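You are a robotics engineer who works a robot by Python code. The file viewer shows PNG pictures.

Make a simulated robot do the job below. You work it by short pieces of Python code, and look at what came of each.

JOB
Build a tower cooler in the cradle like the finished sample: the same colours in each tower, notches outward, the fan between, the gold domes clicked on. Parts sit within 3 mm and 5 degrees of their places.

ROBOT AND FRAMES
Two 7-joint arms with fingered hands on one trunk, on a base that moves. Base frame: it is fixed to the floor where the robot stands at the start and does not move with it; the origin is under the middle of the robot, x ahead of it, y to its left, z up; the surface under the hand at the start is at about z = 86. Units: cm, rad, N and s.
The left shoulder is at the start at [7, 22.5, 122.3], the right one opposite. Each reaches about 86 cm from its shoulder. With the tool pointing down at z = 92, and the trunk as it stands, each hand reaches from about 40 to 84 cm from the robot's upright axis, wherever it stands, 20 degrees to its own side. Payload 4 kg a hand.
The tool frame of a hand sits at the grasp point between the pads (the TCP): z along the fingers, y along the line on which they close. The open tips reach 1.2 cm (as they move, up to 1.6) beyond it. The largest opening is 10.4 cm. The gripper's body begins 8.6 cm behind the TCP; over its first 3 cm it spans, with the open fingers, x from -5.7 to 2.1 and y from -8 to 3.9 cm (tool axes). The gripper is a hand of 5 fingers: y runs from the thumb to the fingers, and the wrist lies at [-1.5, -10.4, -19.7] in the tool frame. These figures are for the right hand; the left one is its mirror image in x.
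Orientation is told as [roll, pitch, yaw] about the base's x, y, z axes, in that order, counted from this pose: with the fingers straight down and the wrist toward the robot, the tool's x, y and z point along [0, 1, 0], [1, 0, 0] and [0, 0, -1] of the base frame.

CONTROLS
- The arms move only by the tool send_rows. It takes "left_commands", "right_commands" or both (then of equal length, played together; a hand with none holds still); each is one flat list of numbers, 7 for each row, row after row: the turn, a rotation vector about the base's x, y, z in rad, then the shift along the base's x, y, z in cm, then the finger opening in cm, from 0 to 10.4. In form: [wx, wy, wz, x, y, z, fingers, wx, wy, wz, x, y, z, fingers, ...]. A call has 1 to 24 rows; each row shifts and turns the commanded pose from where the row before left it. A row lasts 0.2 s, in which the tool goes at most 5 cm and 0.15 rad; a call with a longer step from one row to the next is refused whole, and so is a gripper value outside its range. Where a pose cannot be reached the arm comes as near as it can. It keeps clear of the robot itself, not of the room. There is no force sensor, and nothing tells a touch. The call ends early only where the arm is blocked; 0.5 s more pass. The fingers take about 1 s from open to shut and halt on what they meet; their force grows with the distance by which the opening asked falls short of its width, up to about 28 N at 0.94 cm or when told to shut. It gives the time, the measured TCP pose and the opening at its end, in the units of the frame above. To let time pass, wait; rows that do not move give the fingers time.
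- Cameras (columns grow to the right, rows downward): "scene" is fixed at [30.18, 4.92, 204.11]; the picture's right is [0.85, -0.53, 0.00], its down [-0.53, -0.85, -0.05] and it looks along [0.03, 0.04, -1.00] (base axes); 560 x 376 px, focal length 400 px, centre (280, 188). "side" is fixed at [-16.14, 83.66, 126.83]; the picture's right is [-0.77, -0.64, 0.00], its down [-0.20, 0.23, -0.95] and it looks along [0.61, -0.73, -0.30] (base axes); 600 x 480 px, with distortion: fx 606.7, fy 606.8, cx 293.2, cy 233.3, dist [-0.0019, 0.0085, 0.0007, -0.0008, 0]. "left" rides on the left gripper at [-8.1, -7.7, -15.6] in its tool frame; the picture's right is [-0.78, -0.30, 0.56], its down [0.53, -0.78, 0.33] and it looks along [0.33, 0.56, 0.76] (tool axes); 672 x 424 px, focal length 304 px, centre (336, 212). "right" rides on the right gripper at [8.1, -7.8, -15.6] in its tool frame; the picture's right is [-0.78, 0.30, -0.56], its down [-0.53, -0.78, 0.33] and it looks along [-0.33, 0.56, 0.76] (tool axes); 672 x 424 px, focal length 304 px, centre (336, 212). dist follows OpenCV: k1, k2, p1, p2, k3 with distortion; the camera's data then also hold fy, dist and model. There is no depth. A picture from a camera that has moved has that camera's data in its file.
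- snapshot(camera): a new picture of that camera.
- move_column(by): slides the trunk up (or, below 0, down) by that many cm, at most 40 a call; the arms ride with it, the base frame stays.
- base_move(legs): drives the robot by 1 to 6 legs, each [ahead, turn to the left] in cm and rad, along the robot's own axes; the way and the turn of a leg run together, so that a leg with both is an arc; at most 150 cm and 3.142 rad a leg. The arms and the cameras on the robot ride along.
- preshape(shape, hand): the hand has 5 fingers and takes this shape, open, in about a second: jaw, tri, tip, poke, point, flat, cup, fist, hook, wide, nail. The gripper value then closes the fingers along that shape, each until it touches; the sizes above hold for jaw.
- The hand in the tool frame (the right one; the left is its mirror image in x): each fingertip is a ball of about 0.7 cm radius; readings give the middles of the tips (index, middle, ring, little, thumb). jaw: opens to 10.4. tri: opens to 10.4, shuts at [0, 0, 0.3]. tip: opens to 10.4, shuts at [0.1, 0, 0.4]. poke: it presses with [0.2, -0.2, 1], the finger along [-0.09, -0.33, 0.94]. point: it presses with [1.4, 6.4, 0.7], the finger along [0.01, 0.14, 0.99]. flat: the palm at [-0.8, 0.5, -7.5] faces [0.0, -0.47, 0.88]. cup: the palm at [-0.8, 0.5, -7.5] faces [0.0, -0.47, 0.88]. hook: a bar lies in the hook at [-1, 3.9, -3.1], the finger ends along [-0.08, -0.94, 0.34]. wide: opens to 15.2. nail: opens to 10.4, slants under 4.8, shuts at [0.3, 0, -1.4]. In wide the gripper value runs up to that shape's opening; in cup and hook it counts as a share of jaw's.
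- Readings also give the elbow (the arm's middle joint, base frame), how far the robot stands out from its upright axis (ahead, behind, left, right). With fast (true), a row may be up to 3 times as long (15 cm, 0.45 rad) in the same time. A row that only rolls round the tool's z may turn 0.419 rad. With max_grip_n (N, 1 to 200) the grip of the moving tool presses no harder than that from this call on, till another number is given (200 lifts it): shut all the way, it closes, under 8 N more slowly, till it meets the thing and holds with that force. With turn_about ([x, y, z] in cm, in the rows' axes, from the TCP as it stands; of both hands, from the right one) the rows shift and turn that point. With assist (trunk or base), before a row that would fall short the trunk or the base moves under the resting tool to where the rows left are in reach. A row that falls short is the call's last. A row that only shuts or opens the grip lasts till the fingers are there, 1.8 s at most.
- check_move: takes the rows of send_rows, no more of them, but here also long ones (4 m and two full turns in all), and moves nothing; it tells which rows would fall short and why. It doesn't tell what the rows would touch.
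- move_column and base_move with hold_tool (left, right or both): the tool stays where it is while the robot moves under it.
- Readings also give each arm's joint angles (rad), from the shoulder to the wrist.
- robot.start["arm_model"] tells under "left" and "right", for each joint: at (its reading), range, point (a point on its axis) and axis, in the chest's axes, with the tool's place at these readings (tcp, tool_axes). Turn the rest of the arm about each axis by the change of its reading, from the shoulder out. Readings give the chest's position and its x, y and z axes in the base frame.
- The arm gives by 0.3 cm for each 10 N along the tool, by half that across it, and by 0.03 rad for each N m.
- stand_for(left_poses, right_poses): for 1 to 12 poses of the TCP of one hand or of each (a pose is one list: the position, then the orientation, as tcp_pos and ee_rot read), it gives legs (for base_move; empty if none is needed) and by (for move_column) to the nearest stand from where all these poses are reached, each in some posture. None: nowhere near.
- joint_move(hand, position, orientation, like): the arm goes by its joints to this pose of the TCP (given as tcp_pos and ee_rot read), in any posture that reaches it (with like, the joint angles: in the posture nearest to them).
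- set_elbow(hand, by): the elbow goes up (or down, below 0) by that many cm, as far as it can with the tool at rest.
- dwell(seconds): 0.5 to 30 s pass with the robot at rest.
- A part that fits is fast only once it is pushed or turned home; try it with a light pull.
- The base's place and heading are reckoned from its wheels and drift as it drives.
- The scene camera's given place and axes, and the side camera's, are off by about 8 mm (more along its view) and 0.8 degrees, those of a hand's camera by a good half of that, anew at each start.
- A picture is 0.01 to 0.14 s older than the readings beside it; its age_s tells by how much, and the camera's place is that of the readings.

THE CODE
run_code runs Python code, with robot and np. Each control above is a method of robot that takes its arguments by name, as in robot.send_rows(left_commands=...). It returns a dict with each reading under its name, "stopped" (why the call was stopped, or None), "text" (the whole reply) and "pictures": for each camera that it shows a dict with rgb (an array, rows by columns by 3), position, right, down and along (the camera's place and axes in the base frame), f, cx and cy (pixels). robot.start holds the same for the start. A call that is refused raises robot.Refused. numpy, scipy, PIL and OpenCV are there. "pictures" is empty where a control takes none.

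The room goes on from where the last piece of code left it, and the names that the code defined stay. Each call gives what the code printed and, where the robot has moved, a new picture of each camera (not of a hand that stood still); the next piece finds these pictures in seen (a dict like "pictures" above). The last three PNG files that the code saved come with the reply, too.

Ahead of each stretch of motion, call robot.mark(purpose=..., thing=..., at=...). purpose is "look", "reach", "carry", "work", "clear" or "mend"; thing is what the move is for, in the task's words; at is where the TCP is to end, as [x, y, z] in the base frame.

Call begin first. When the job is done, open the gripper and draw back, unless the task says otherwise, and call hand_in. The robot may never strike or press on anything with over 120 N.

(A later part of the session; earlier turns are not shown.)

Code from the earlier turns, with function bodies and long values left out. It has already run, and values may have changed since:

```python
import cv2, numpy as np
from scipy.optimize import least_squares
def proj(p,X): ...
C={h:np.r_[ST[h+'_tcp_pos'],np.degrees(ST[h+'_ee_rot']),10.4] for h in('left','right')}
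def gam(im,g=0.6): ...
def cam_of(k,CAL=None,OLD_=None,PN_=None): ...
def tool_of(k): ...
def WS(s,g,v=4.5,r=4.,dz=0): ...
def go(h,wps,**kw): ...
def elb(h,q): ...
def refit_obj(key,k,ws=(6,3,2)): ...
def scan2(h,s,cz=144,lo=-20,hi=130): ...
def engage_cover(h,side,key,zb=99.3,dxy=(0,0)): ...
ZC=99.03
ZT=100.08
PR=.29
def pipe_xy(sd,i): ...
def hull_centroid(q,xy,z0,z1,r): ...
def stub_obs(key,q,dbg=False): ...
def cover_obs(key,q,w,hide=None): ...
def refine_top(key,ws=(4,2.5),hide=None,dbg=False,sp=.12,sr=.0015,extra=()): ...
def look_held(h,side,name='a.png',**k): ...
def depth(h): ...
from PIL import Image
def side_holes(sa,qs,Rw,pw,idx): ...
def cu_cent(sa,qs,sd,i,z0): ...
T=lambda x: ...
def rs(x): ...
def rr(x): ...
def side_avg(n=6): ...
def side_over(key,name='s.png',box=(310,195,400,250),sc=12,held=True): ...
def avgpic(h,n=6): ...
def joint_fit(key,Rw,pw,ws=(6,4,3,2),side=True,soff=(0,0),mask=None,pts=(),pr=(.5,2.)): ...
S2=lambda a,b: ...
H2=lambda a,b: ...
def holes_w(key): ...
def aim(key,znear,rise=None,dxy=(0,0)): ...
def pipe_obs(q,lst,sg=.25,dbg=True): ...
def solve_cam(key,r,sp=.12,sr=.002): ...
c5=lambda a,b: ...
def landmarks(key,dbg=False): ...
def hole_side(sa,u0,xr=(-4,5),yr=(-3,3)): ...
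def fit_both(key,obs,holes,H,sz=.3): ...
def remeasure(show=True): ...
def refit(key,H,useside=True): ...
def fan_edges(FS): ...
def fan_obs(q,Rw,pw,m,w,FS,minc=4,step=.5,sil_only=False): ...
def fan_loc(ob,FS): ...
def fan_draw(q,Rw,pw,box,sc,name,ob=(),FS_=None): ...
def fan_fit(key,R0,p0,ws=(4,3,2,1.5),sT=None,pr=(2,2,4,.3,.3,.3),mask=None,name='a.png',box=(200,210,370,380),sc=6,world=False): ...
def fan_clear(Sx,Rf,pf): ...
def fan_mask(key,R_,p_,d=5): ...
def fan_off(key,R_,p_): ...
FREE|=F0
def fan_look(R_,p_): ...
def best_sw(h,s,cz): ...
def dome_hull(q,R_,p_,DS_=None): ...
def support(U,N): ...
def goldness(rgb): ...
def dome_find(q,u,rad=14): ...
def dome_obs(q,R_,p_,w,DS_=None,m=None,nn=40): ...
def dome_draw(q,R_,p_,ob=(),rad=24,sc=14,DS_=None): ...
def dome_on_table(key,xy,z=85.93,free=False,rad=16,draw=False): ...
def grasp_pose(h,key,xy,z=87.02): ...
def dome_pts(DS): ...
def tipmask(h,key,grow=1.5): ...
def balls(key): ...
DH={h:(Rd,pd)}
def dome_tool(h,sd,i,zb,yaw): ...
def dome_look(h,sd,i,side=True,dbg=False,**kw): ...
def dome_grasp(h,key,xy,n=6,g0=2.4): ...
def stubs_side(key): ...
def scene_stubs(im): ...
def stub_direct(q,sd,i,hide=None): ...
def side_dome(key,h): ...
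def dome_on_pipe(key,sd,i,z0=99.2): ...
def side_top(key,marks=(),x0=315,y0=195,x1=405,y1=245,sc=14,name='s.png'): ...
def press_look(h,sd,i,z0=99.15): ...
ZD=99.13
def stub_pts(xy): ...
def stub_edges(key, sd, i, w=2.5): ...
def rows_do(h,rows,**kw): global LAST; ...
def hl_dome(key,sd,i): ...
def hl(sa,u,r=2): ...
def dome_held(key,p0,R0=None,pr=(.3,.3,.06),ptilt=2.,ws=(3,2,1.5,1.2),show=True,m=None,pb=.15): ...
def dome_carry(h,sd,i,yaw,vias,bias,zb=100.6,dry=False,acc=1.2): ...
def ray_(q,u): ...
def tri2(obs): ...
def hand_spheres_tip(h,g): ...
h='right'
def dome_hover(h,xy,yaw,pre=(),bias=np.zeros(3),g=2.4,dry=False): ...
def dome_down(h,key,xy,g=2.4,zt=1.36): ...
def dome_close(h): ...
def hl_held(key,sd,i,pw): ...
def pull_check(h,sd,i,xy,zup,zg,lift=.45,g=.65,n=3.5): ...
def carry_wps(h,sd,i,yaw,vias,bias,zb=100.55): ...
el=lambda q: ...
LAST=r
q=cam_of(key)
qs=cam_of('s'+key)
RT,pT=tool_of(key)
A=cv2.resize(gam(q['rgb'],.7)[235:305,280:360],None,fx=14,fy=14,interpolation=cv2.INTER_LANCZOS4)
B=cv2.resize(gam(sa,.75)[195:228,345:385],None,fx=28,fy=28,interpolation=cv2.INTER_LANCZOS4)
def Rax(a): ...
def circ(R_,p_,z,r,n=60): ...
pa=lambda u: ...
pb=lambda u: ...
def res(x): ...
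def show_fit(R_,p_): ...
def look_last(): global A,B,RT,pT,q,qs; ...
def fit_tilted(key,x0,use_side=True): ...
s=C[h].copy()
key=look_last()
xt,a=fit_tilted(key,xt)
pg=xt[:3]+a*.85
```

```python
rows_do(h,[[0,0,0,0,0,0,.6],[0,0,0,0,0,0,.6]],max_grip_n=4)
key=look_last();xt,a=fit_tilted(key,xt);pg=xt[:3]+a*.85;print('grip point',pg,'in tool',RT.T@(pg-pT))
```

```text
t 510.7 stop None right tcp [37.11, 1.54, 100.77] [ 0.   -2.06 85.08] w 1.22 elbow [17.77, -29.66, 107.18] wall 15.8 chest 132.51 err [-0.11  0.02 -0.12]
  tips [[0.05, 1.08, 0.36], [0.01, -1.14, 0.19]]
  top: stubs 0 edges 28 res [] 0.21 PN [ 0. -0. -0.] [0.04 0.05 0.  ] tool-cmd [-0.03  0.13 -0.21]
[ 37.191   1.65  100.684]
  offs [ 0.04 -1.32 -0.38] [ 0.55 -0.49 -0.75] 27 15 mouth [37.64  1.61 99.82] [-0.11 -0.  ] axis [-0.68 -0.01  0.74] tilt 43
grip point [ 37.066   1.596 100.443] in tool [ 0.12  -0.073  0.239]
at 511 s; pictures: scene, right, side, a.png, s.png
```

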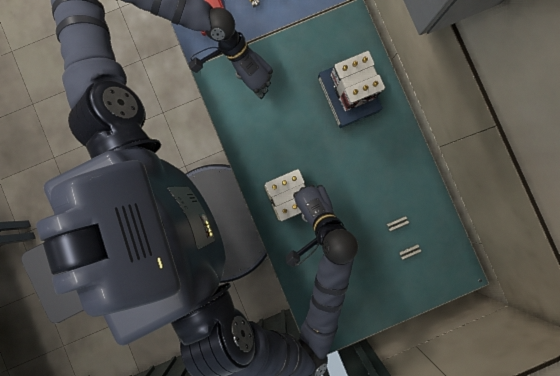

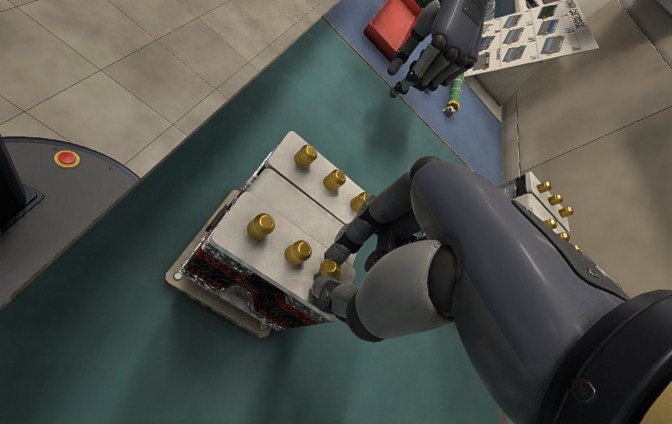

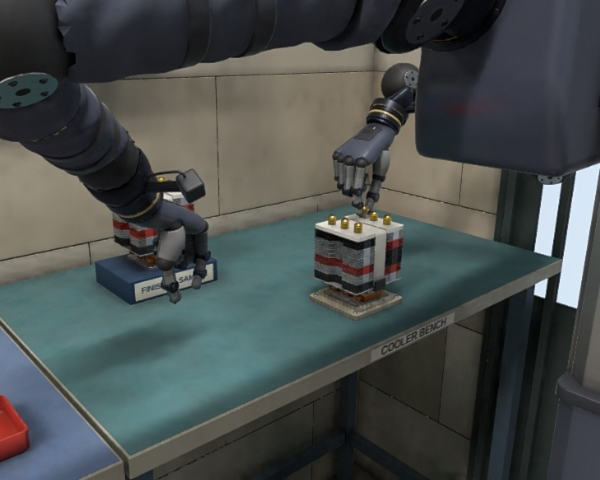

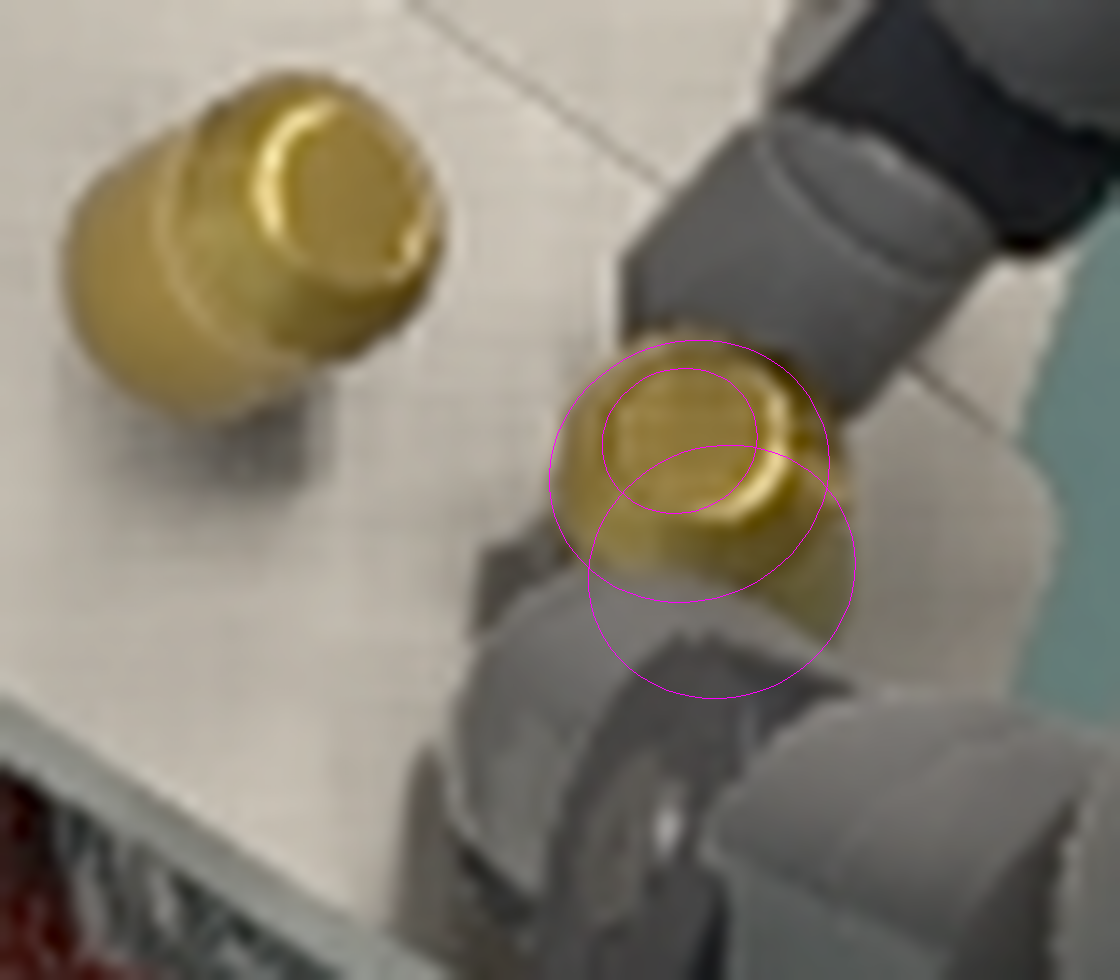

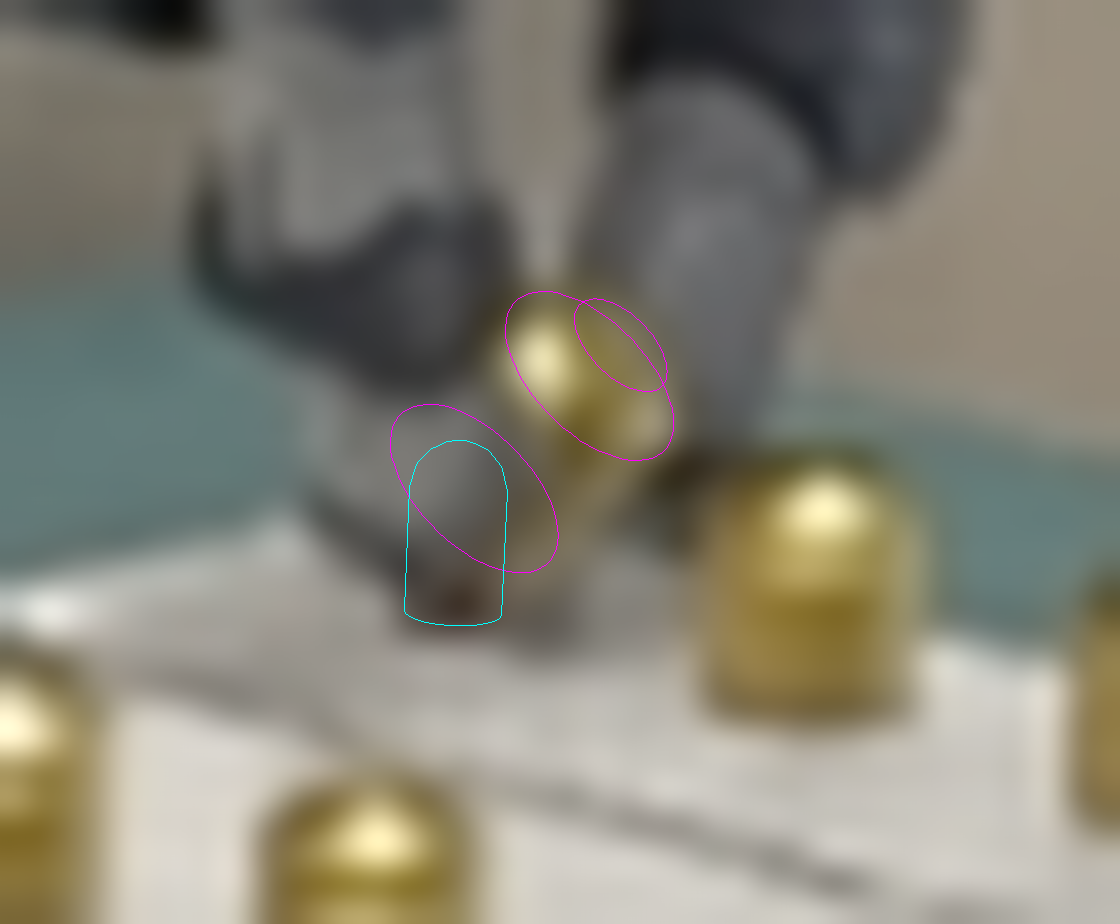

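```python
s=C[h].copy();s[:3]+=[.28,-.03,.13]
go(h,[WS(s,.6,v=.15)],acc=.3);print(np.array(LAST['right_fingertips'])[[0,4]])
key=look_last();xt,a=fit_tilted(key,[37.75,1.6,99.68,-.45,0.])
```

```text
t 511.8 stop None right tcp [37.46, 1.4, 100.91] [ 0.   -2.06 85.08] w 1.21 elbow [18.29, -29.8, 107.23] wall 15.7 chest 132.51 err [-0.04 -0.09 -0.11]
[[ 0.05  1.08  0.36]
 [-0.06 -1.07  0.28]]
  top: stubs 0 edges 27 res [] 0.16 PN [-0.02  0.   -0.  ] [ 0.03  0.03 -0.07] tool-cmd [-0.11  0.1  -0.27]
[ 37.391   1.596 100.746]
  offs [ 0.35 -1.29 -0.43] [ 0.54 -0.5  -0.77] 21 17 mouth [37.62  1.48 99.75] [-0.13 -0.13] axis [-0.45  0.06  0.89] tilt 27
at 512 s; pictures: scene, side, a.png, s.png
```

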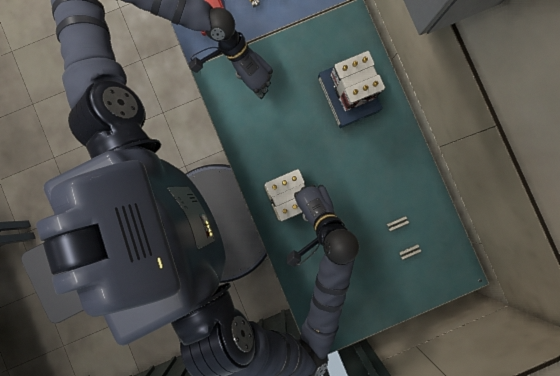

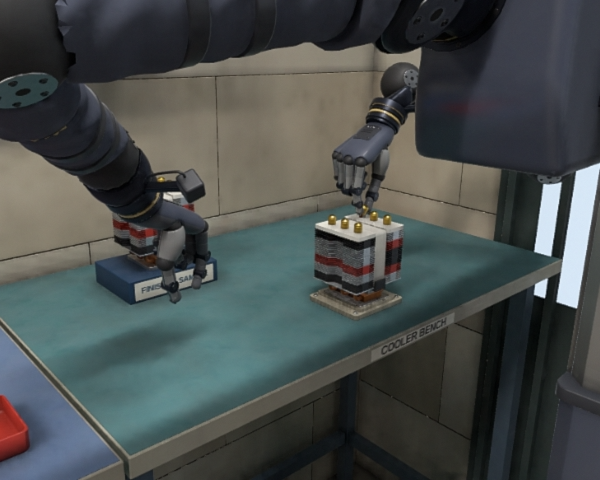

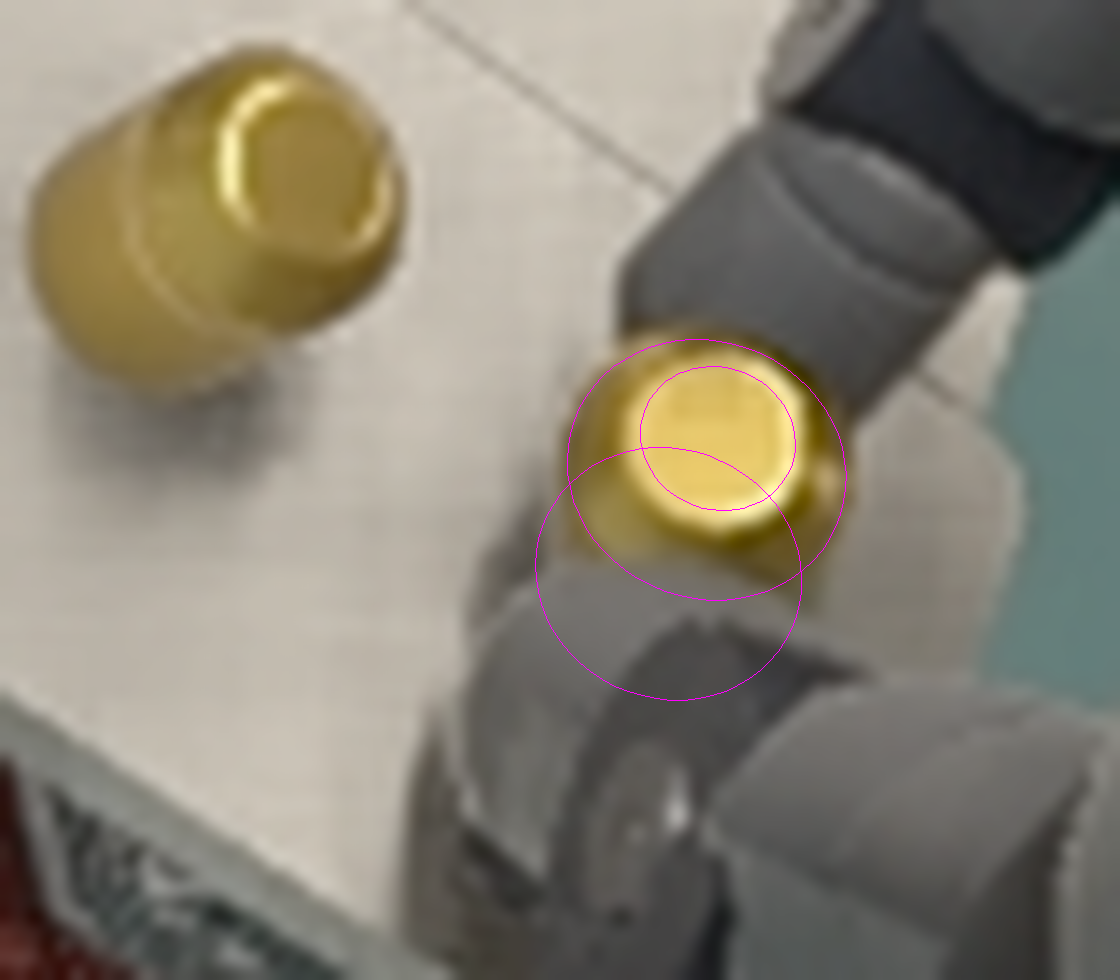

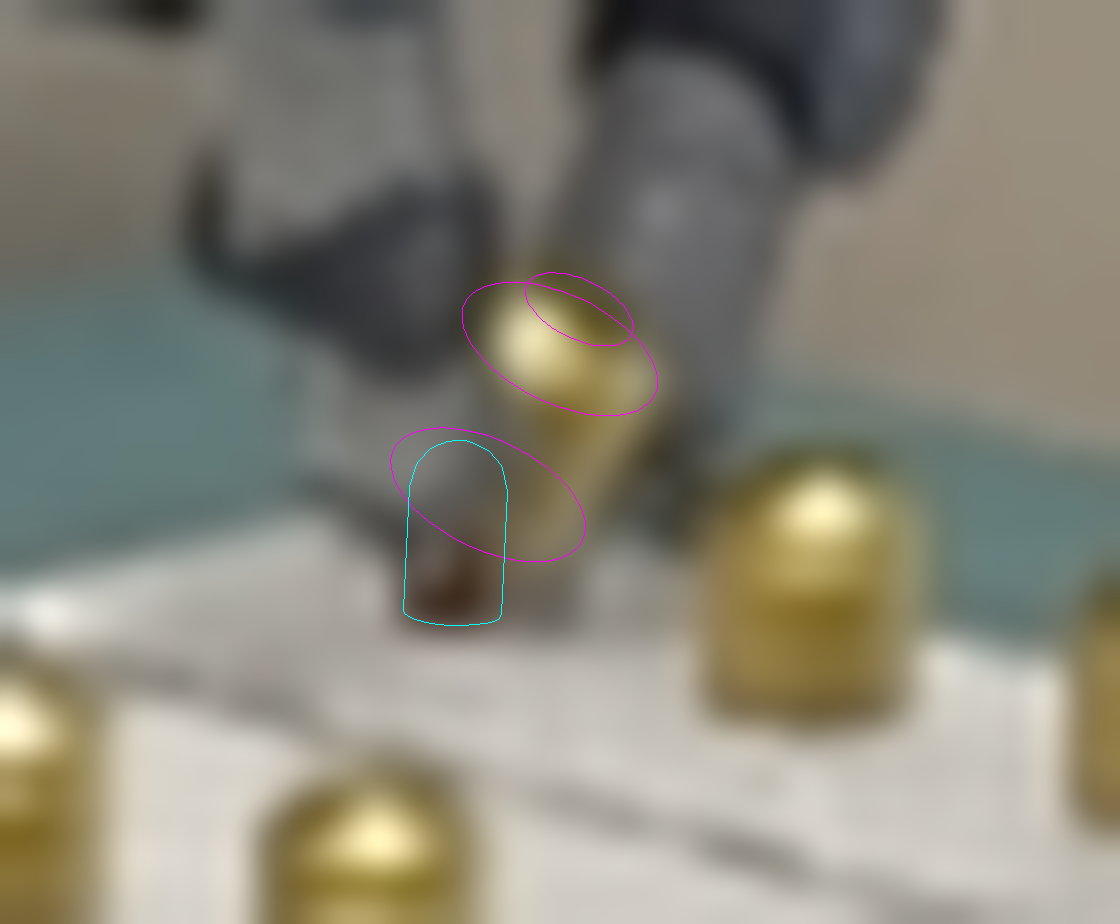

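```python
s=C[h].copy();s[:3]+=[.40,0,.03]
go(h,[WS(s,.6,v=.15)],acc=.3);print(np.array(LAST['right_fingertips'])[[0,4]])
key=look_last();xt,a=fit_tilted(key,[37.75,1.6,99.62,-.08,0.])
```

```text
t 512.7 stop None right tcp [37.81, 1.36, 100.96] [ 0.11 -2.06 85.08] w 1.22 elbow [18.26, -29.9, 107.24] wall 15.6 chest 132.51 err [-0.09 -0.13 -0.09]
[[ 0.06  0.82  0.27]
 [-0.01 -1.02  0.23]]
  top: stubs 0 edges 41 res [] 0.19 PN [-0.    0.02 -0.02] [-0.08  0.11 -0.03] tool-cmd [-0.12  0.14 -0.26]
[ 37.783   1.633 100.791]
  offs [ 0.3  -1.46 -0.42] [ 0.35 -0.47 -0.76] 26 15 mouth [37.74  1.28 99.93] [-0.01 -0.33] axis [-0.1   0.37  0.92] tilt 22
at 513 s; pictures: scene, right, side, a.png, s.png
```

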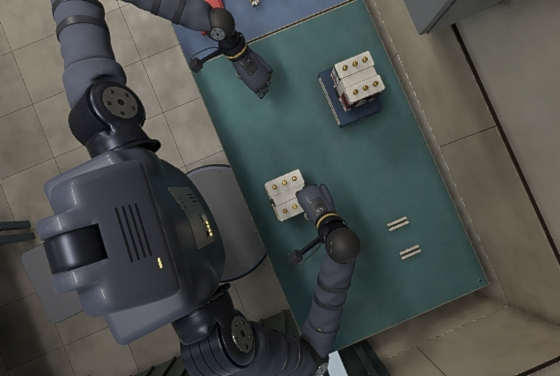

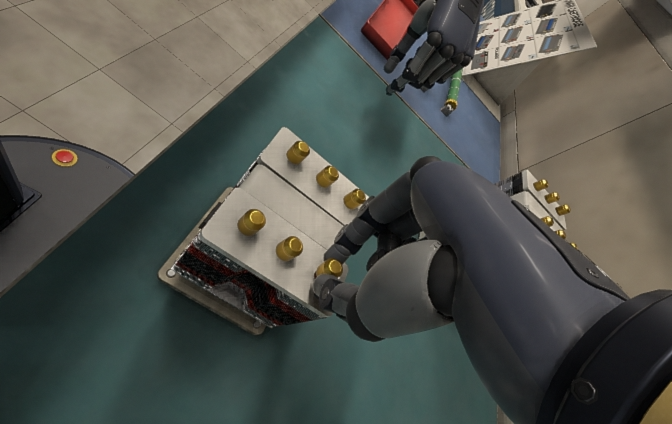

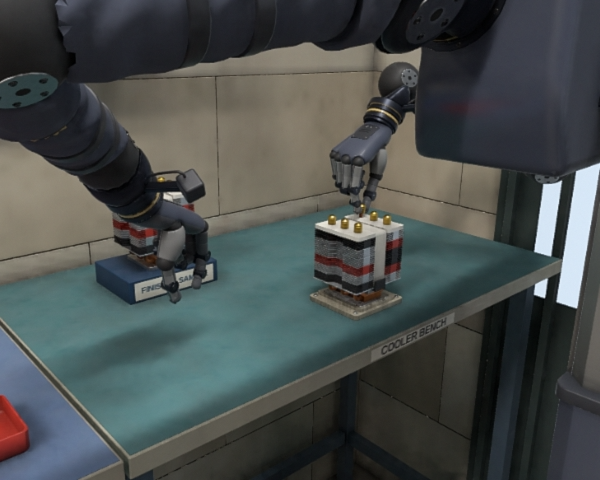

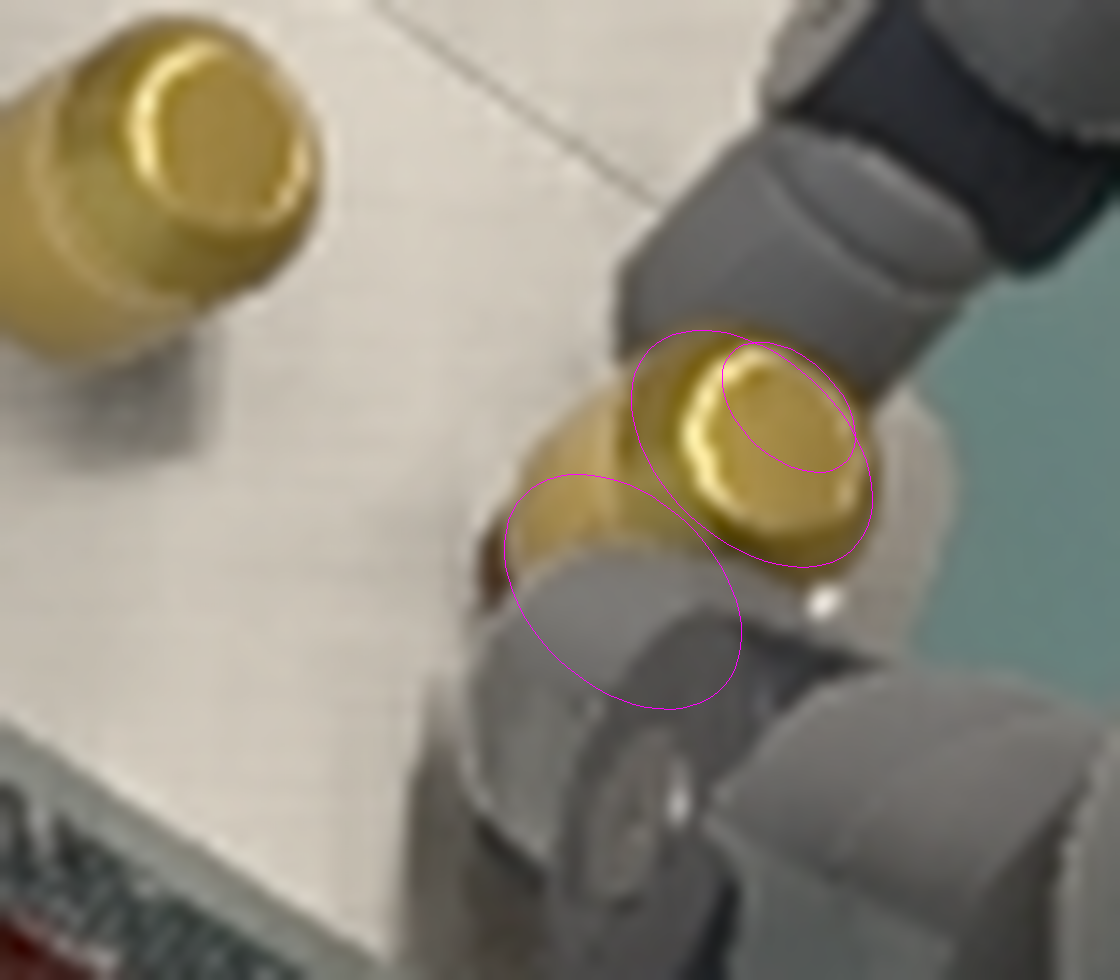

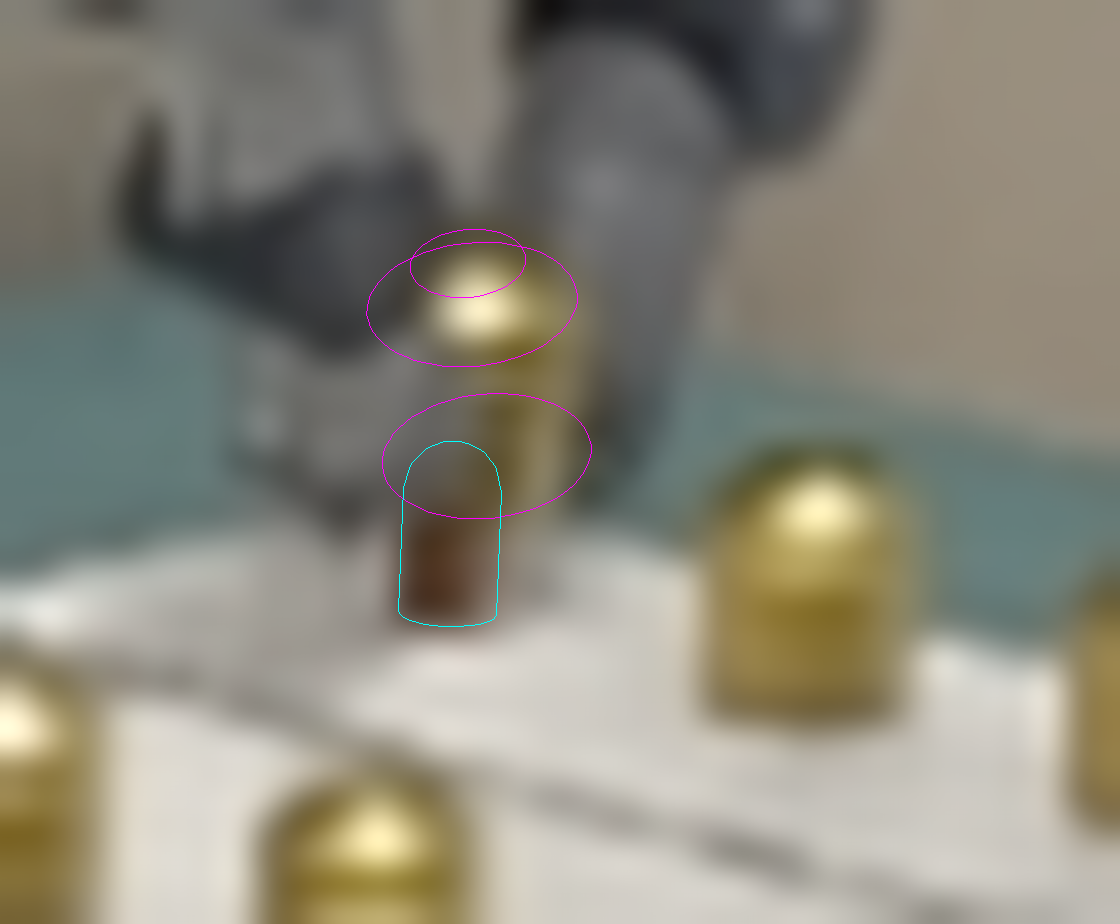

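```python
Rd,pd,im=dome_held(key,np.array([.05,-.03,1.08]),R0=RT.T@np.eye(3),pr=(.3,.3,.05),ptilt=6);print(np.degrees((RT@Rd)[:2,2]).round(1),pT+RT@pd,pipe_xy(-1,-1));DH[h]=(Rd,pd)
robot.mark(purpose='carry',thing='gold dome',at=[37.8,1.6,100.5])
s=C[h].copy();s[:3]+=[.04,0,-.27]
go(h,[WS(s,.6,v=.15)],acc=.3);print(np.array(LAST['right_fingertips'])[[0,4]])
key=look_last();Rd,pd,im=dome_held(key,pd,R0=Rd,pr=(.2,.2,.08),ptilt=6);print(np.degrees((RT@Rd)[:2,2]).round(1),pT+RT@pd);Image.fromarray(im).save('a.png')
```

```text
dome held: n 28 res 0.20 bottom [-0.079  0.014  1.067] up [ 0.165  0.102 -0.981] edge 0.05
[-9.2  4.7] [37.868  1.677 99.725] [37.753  1.609]
 t 513.6 stop None right tcp [37.82, 1.47, 100.59] [ 0.   -2.06 85.08] w 0.85 elbow [18.2, -30.14, 107.26] wall 15.4 chest 132.51 err [-0.12 -0.02 -0.19]
[[ 0.08  0.93  0.39]
 [-0.01 -1.02  0.23]]
  top: stubs 0 edges 41 res [] 0.11 PN [ 0.01  0.   -0.01] [0.   0.15 0.03] tool-cmd [-0.15  0.13 -0.31]
[ 37.787   1.622 100.467]
  dome held: n 27 res 0.22 bottom [0.017 0.067 1.102] up [ 0.005 -0.003 -1.   ] edge 0.12
[-0.6 -2.2] [37.781  1.729 99.368]
at 514 s; pictures: scene, right, side, s.png, a.png
```

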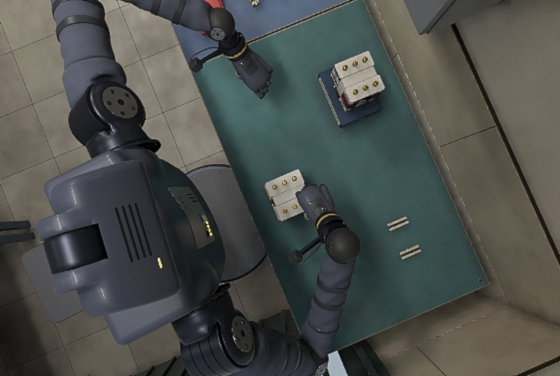

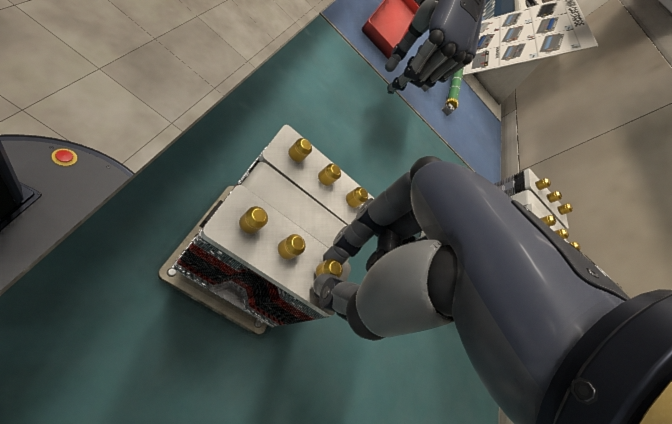

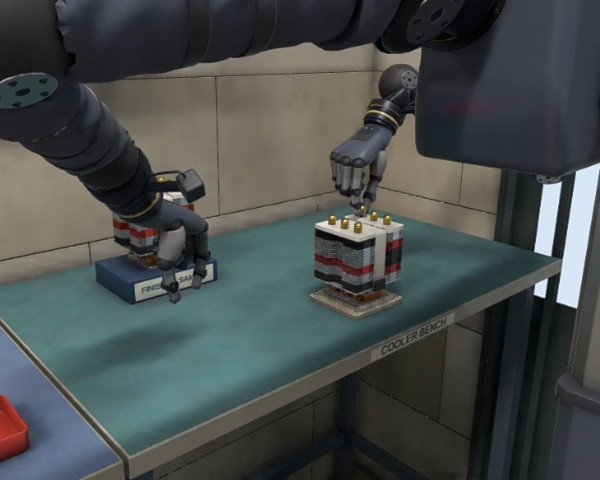

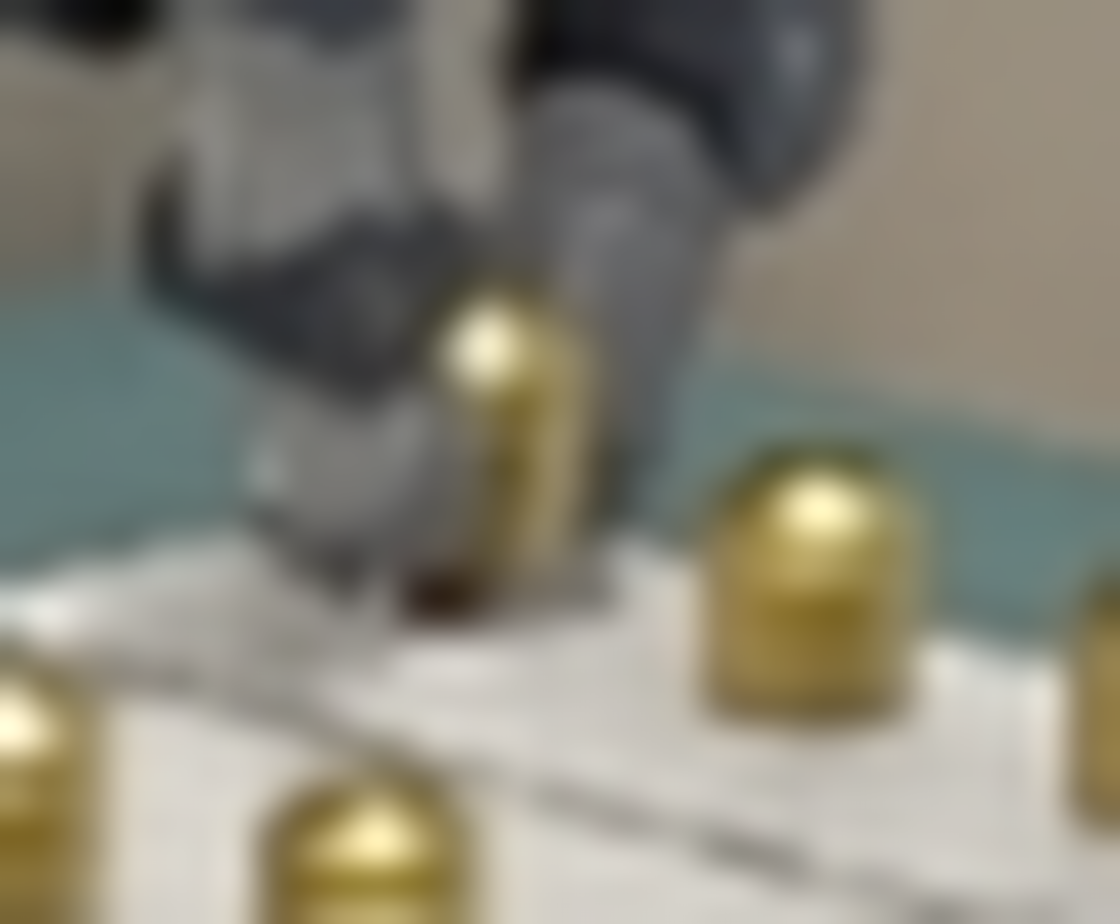

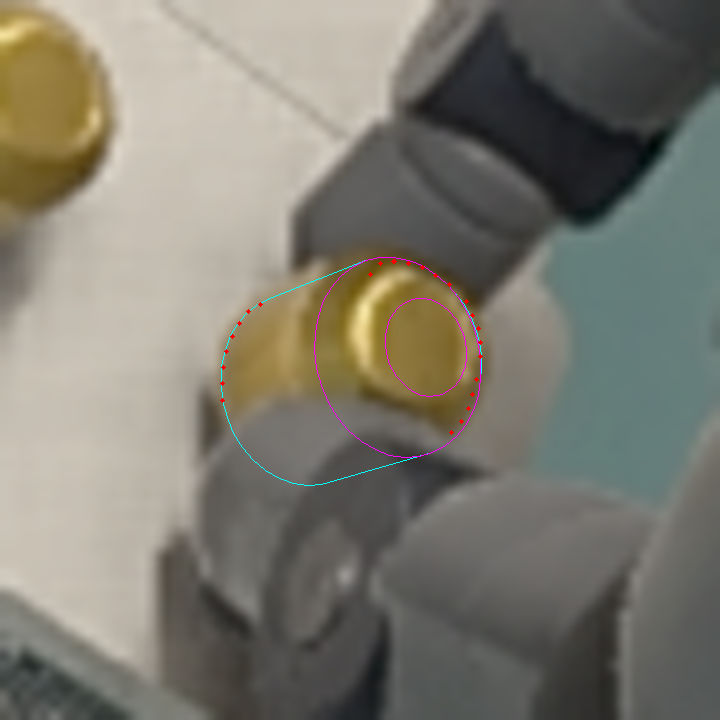

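```python
rows_do(h,[[0,0,0,0,0,0,2.],[0,0,0,0,0,.35,2.],[0,0,0,0,0,.65,2.],[0,0,0,0,0,.4,2.]])
FREE.discard((-1,-1))
key=press_look(h,-1,-1,z0=99.25);hl_dome(key,-1,-1);print(C[h])
```

```text
t 515.5 stop None right tcp [37.93, 1.37, 102.0] [ 0.   -2.06 85.08] w 1.76 elbow [18.95, -29.91, 107.32] wall 15.7 chest 132.51 err [-0.01 -0.12 -0.18]
  tips [[0.05, 1.7, 0.4], [0.01, -1.81, 0.31]]
  top: stubs 0 edges 45 res [] 0.23 PN [0.01 0.   0.  ] [0.01 0.17 0.05] tool-cmd [-0.07  0.16 -0.39]
  tool [ 37.87   1.66 101.79]
  dome held: n 38 res 0.20 bottom [ 0.143 -0.054  2.56 ] up [ 0.006  0.036 -0.999] edge 0.16
  dome off pipe [-0.016  0.098] bottom z 99.23 lean [-0.5  0. ]
  highlight (-1, -1) [ 0.73 -0.27]
[ 37.94    1.495 102.18    0.     -2.     85.      2.   ]
at 516 s; pictures: scene, right, side, s.png, a.png
```

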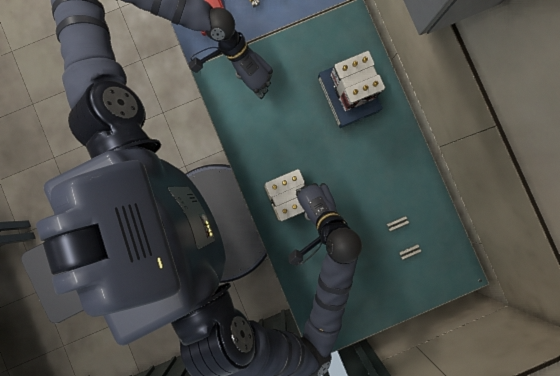

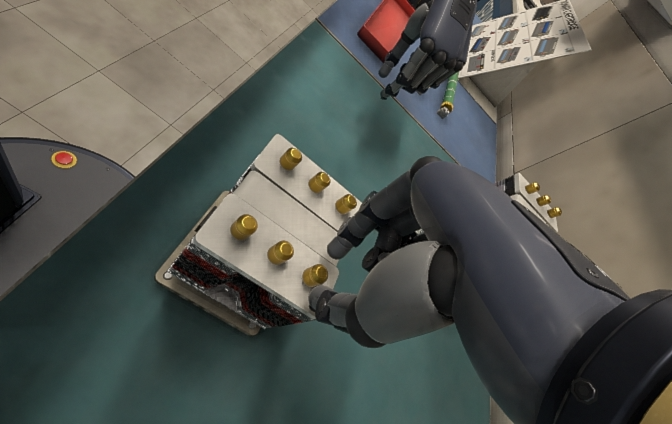

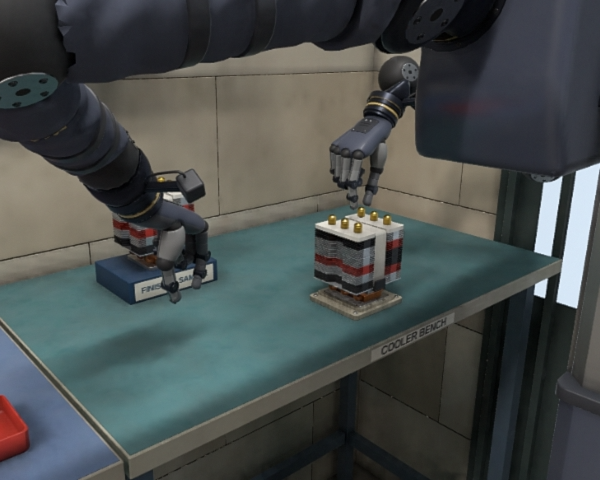

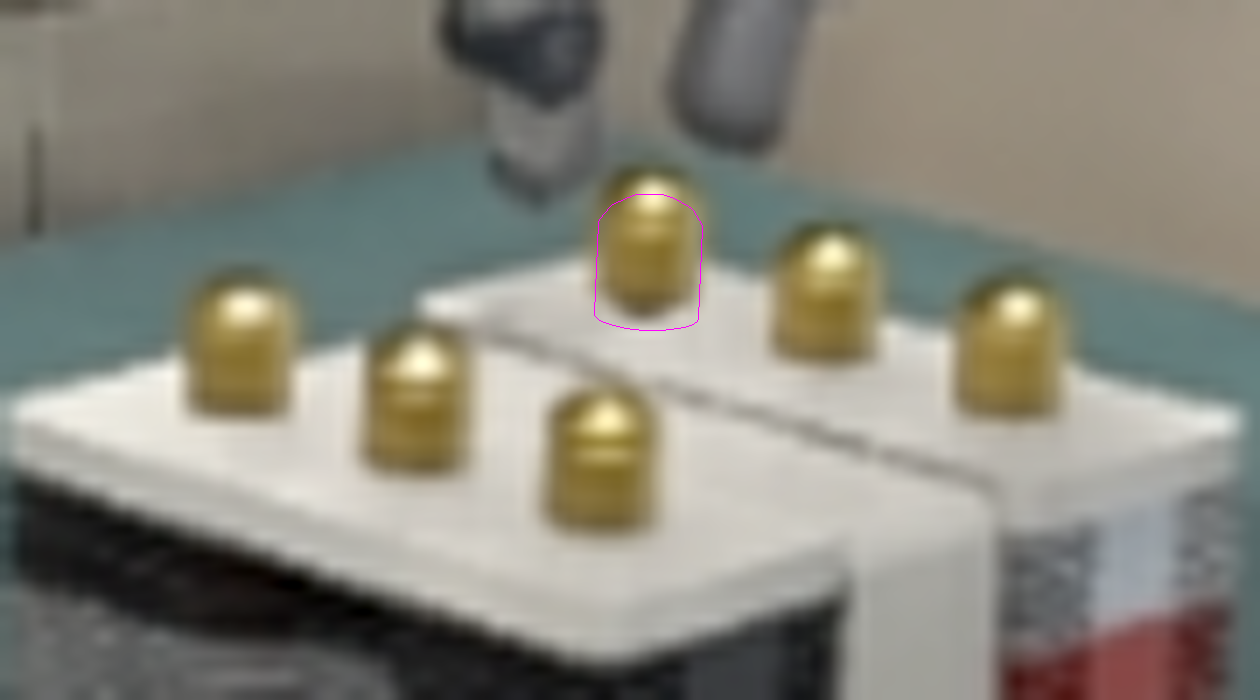

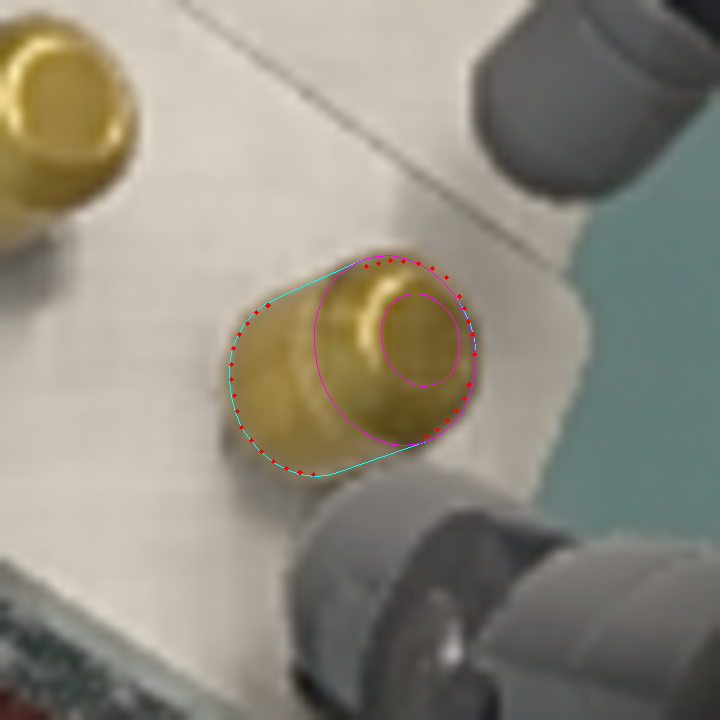

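```python
robot.mark(purpose='work',thing='gold dome',at=[37.8,1.65,101.4])
dz=101.2-C[h][2]
rows_do(h,[[0,0,0,0,0,0,0.],[0,0,0,0,0,0,0.],[0,0,0,-.02,0,dz*.35,0.],[0,0,0,-.01,-.08,dz*.35,0],[0,0,0,-.01,-.1,dz*.3,0]],max_grip_n=200)
key=press_look(h,-1,-1,z0=99.15);hl_dome(key,-1,-1);hl_dome(key,1,0);hl_dome(key,1,1)
```

```text
t 517.5 stop None right tcp [37.97, 1.21, 100.98] [ 0.   -2.06 85.08] w 0.03 elbow [18.31, -29.8, 107.44] wall 15.7 chest 132.51 err [ 0.07 -0.1  -0.22]
  tips [[0.57, -1.32, -0.41], [-0.6, 0.78, -0.39]]
  top: stubs 0 edges 43 res [] 0.23 PN [-0.01 -0.02  0.01] [0.1  0.08 0.01] tool-cmd [-0.07  0.08 -0.29]
  tool [ 37.83   1.4  100.91]
  dome held: n 16 res 0.18 bottom [0.18  0.218 1.631] up [-0.     0.04  -0.999] edge -0.02
  dome off pipe [-0.077  0.077] bottom z 99.29 lean [-0.1  0.2]
  highlight (-1, -1) [0.98 0.22]
  highlight (1, 0) [0.73 0.47]
  highlight (1, 1) [0.62 0.46]
at 517 s; pictures: scene, right, side, s.png, a.png
```

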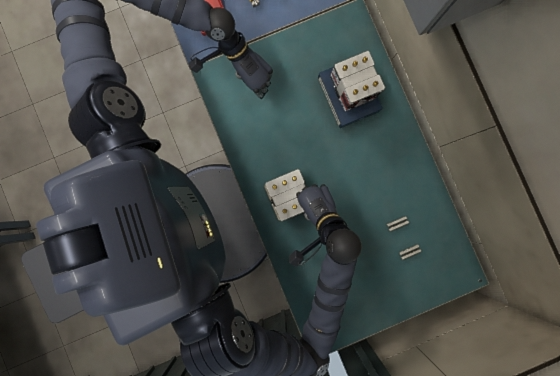

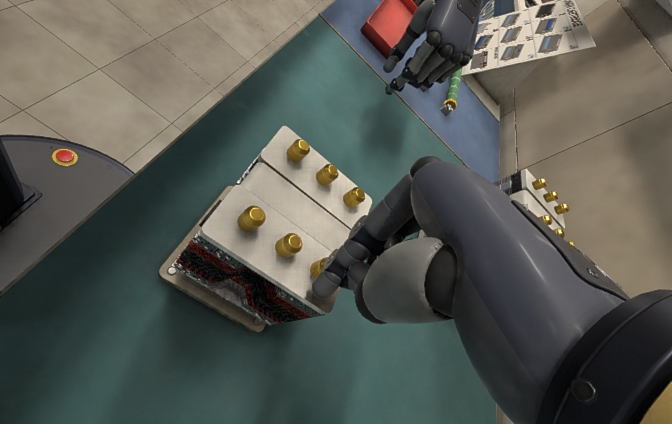

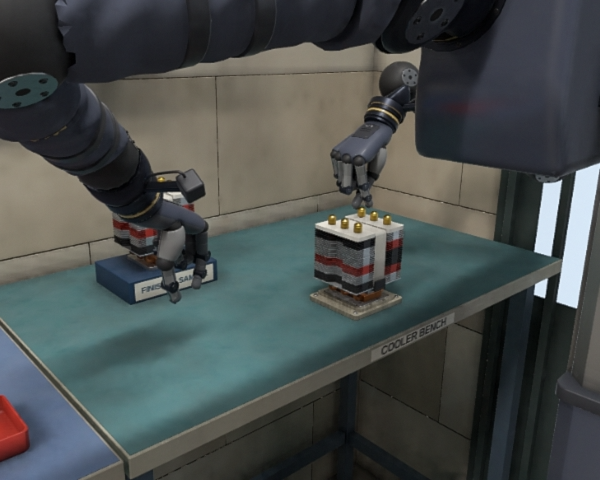

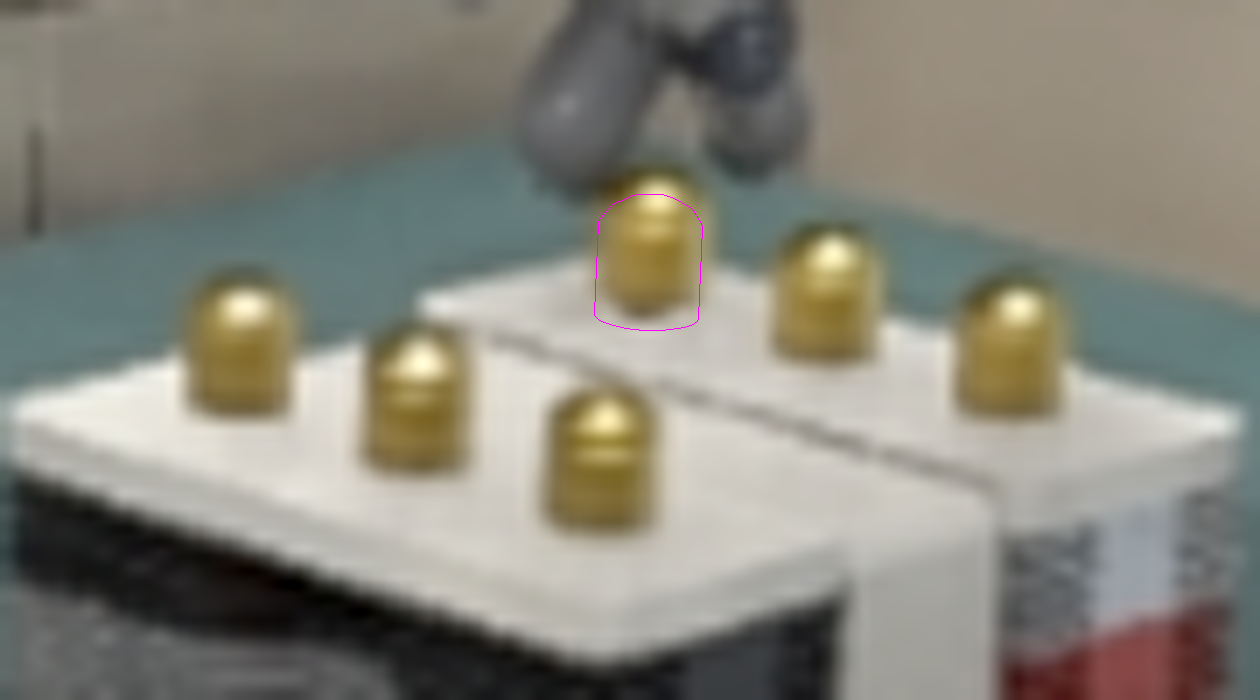

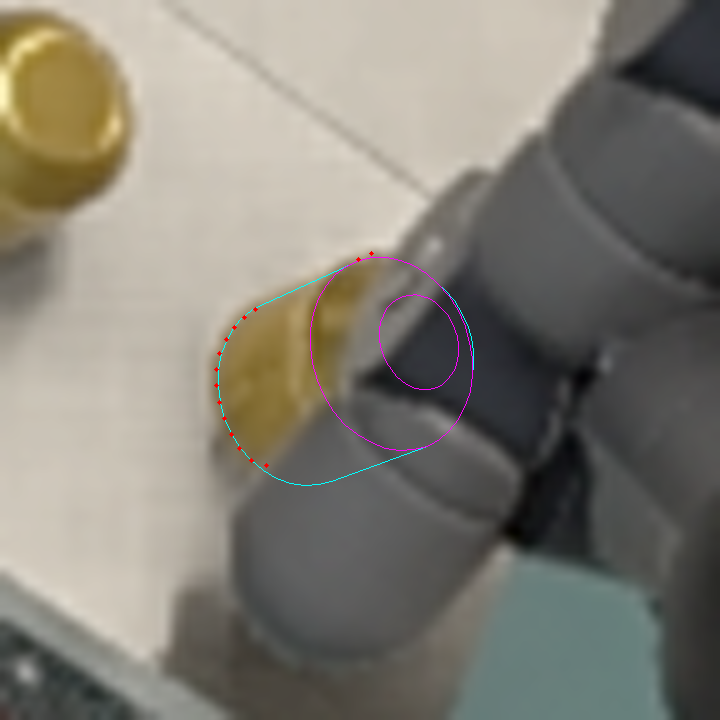

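```python
robot.mark(purpose='mend',thing='gold dome',at=[37.85,1.65,102.0])
rows_do(h,[[0,0,0,0,.08,.55,0.],[0,0,0,0,.08,.55,0.],[0,0,0,0,0,0,2.]],max_grip_n=10)
rows_do(h,[[0,0,0,0,0,0,0.],[0,0,0,0,0,0,0.]],max_grip_n=10)
key=press_look(h,-1,-1,z0=99.25);hl_dome(key,-1,-1);print(C[h])
```

```text
t 519.0 stop None right tcp [37.76, 1.45, 102.08] [ 0.   -2.06 85.08] w 1.74 elbow [19.13, -30.13, 107.56] wall 15.5 chest 132.51 err [-0.14 -0.02 -0.22]
  tips [[-0.02, 1.58, 0.34], [0.08, -1.78, 0.36]]
 t 520.4 stop None right tcp [37.76, 1.45, 102.08] [ 0.   -2.06 85.08] w 0.01 elbow [19.13, -30.13, 107.56] wall 15.5 chest 132.51 err [-0.14 -0.02 -0.22]
  tips [[0.43, 0.39, 0.51], [-0.01, -0.52, 0.27]]
  top: stubs 0 edges 29 res [] 0.15 PN [-0.  0.  0.] [ 0.03  0.17 -0.04] tool-cmd [-0.12  0.16 -0.28]
  tool [ 37.78   1.63 102.02]
  dome held: n 21 res 0.24 bottom [0.031 0.014 2.856] up [-0.013 -0.123 -0.992] edge 0.07
  dome off pipe [0.009 0.139] bottom z 99.17 lean [-0.2 -9.1]
  highlight (-1, -1) [0.88 0.66]
[ 37.9     1.475 102.3     0.     -2.     85.      0.   ]
at 520 s; pictures: scene, right, side, s.png, a.png
```

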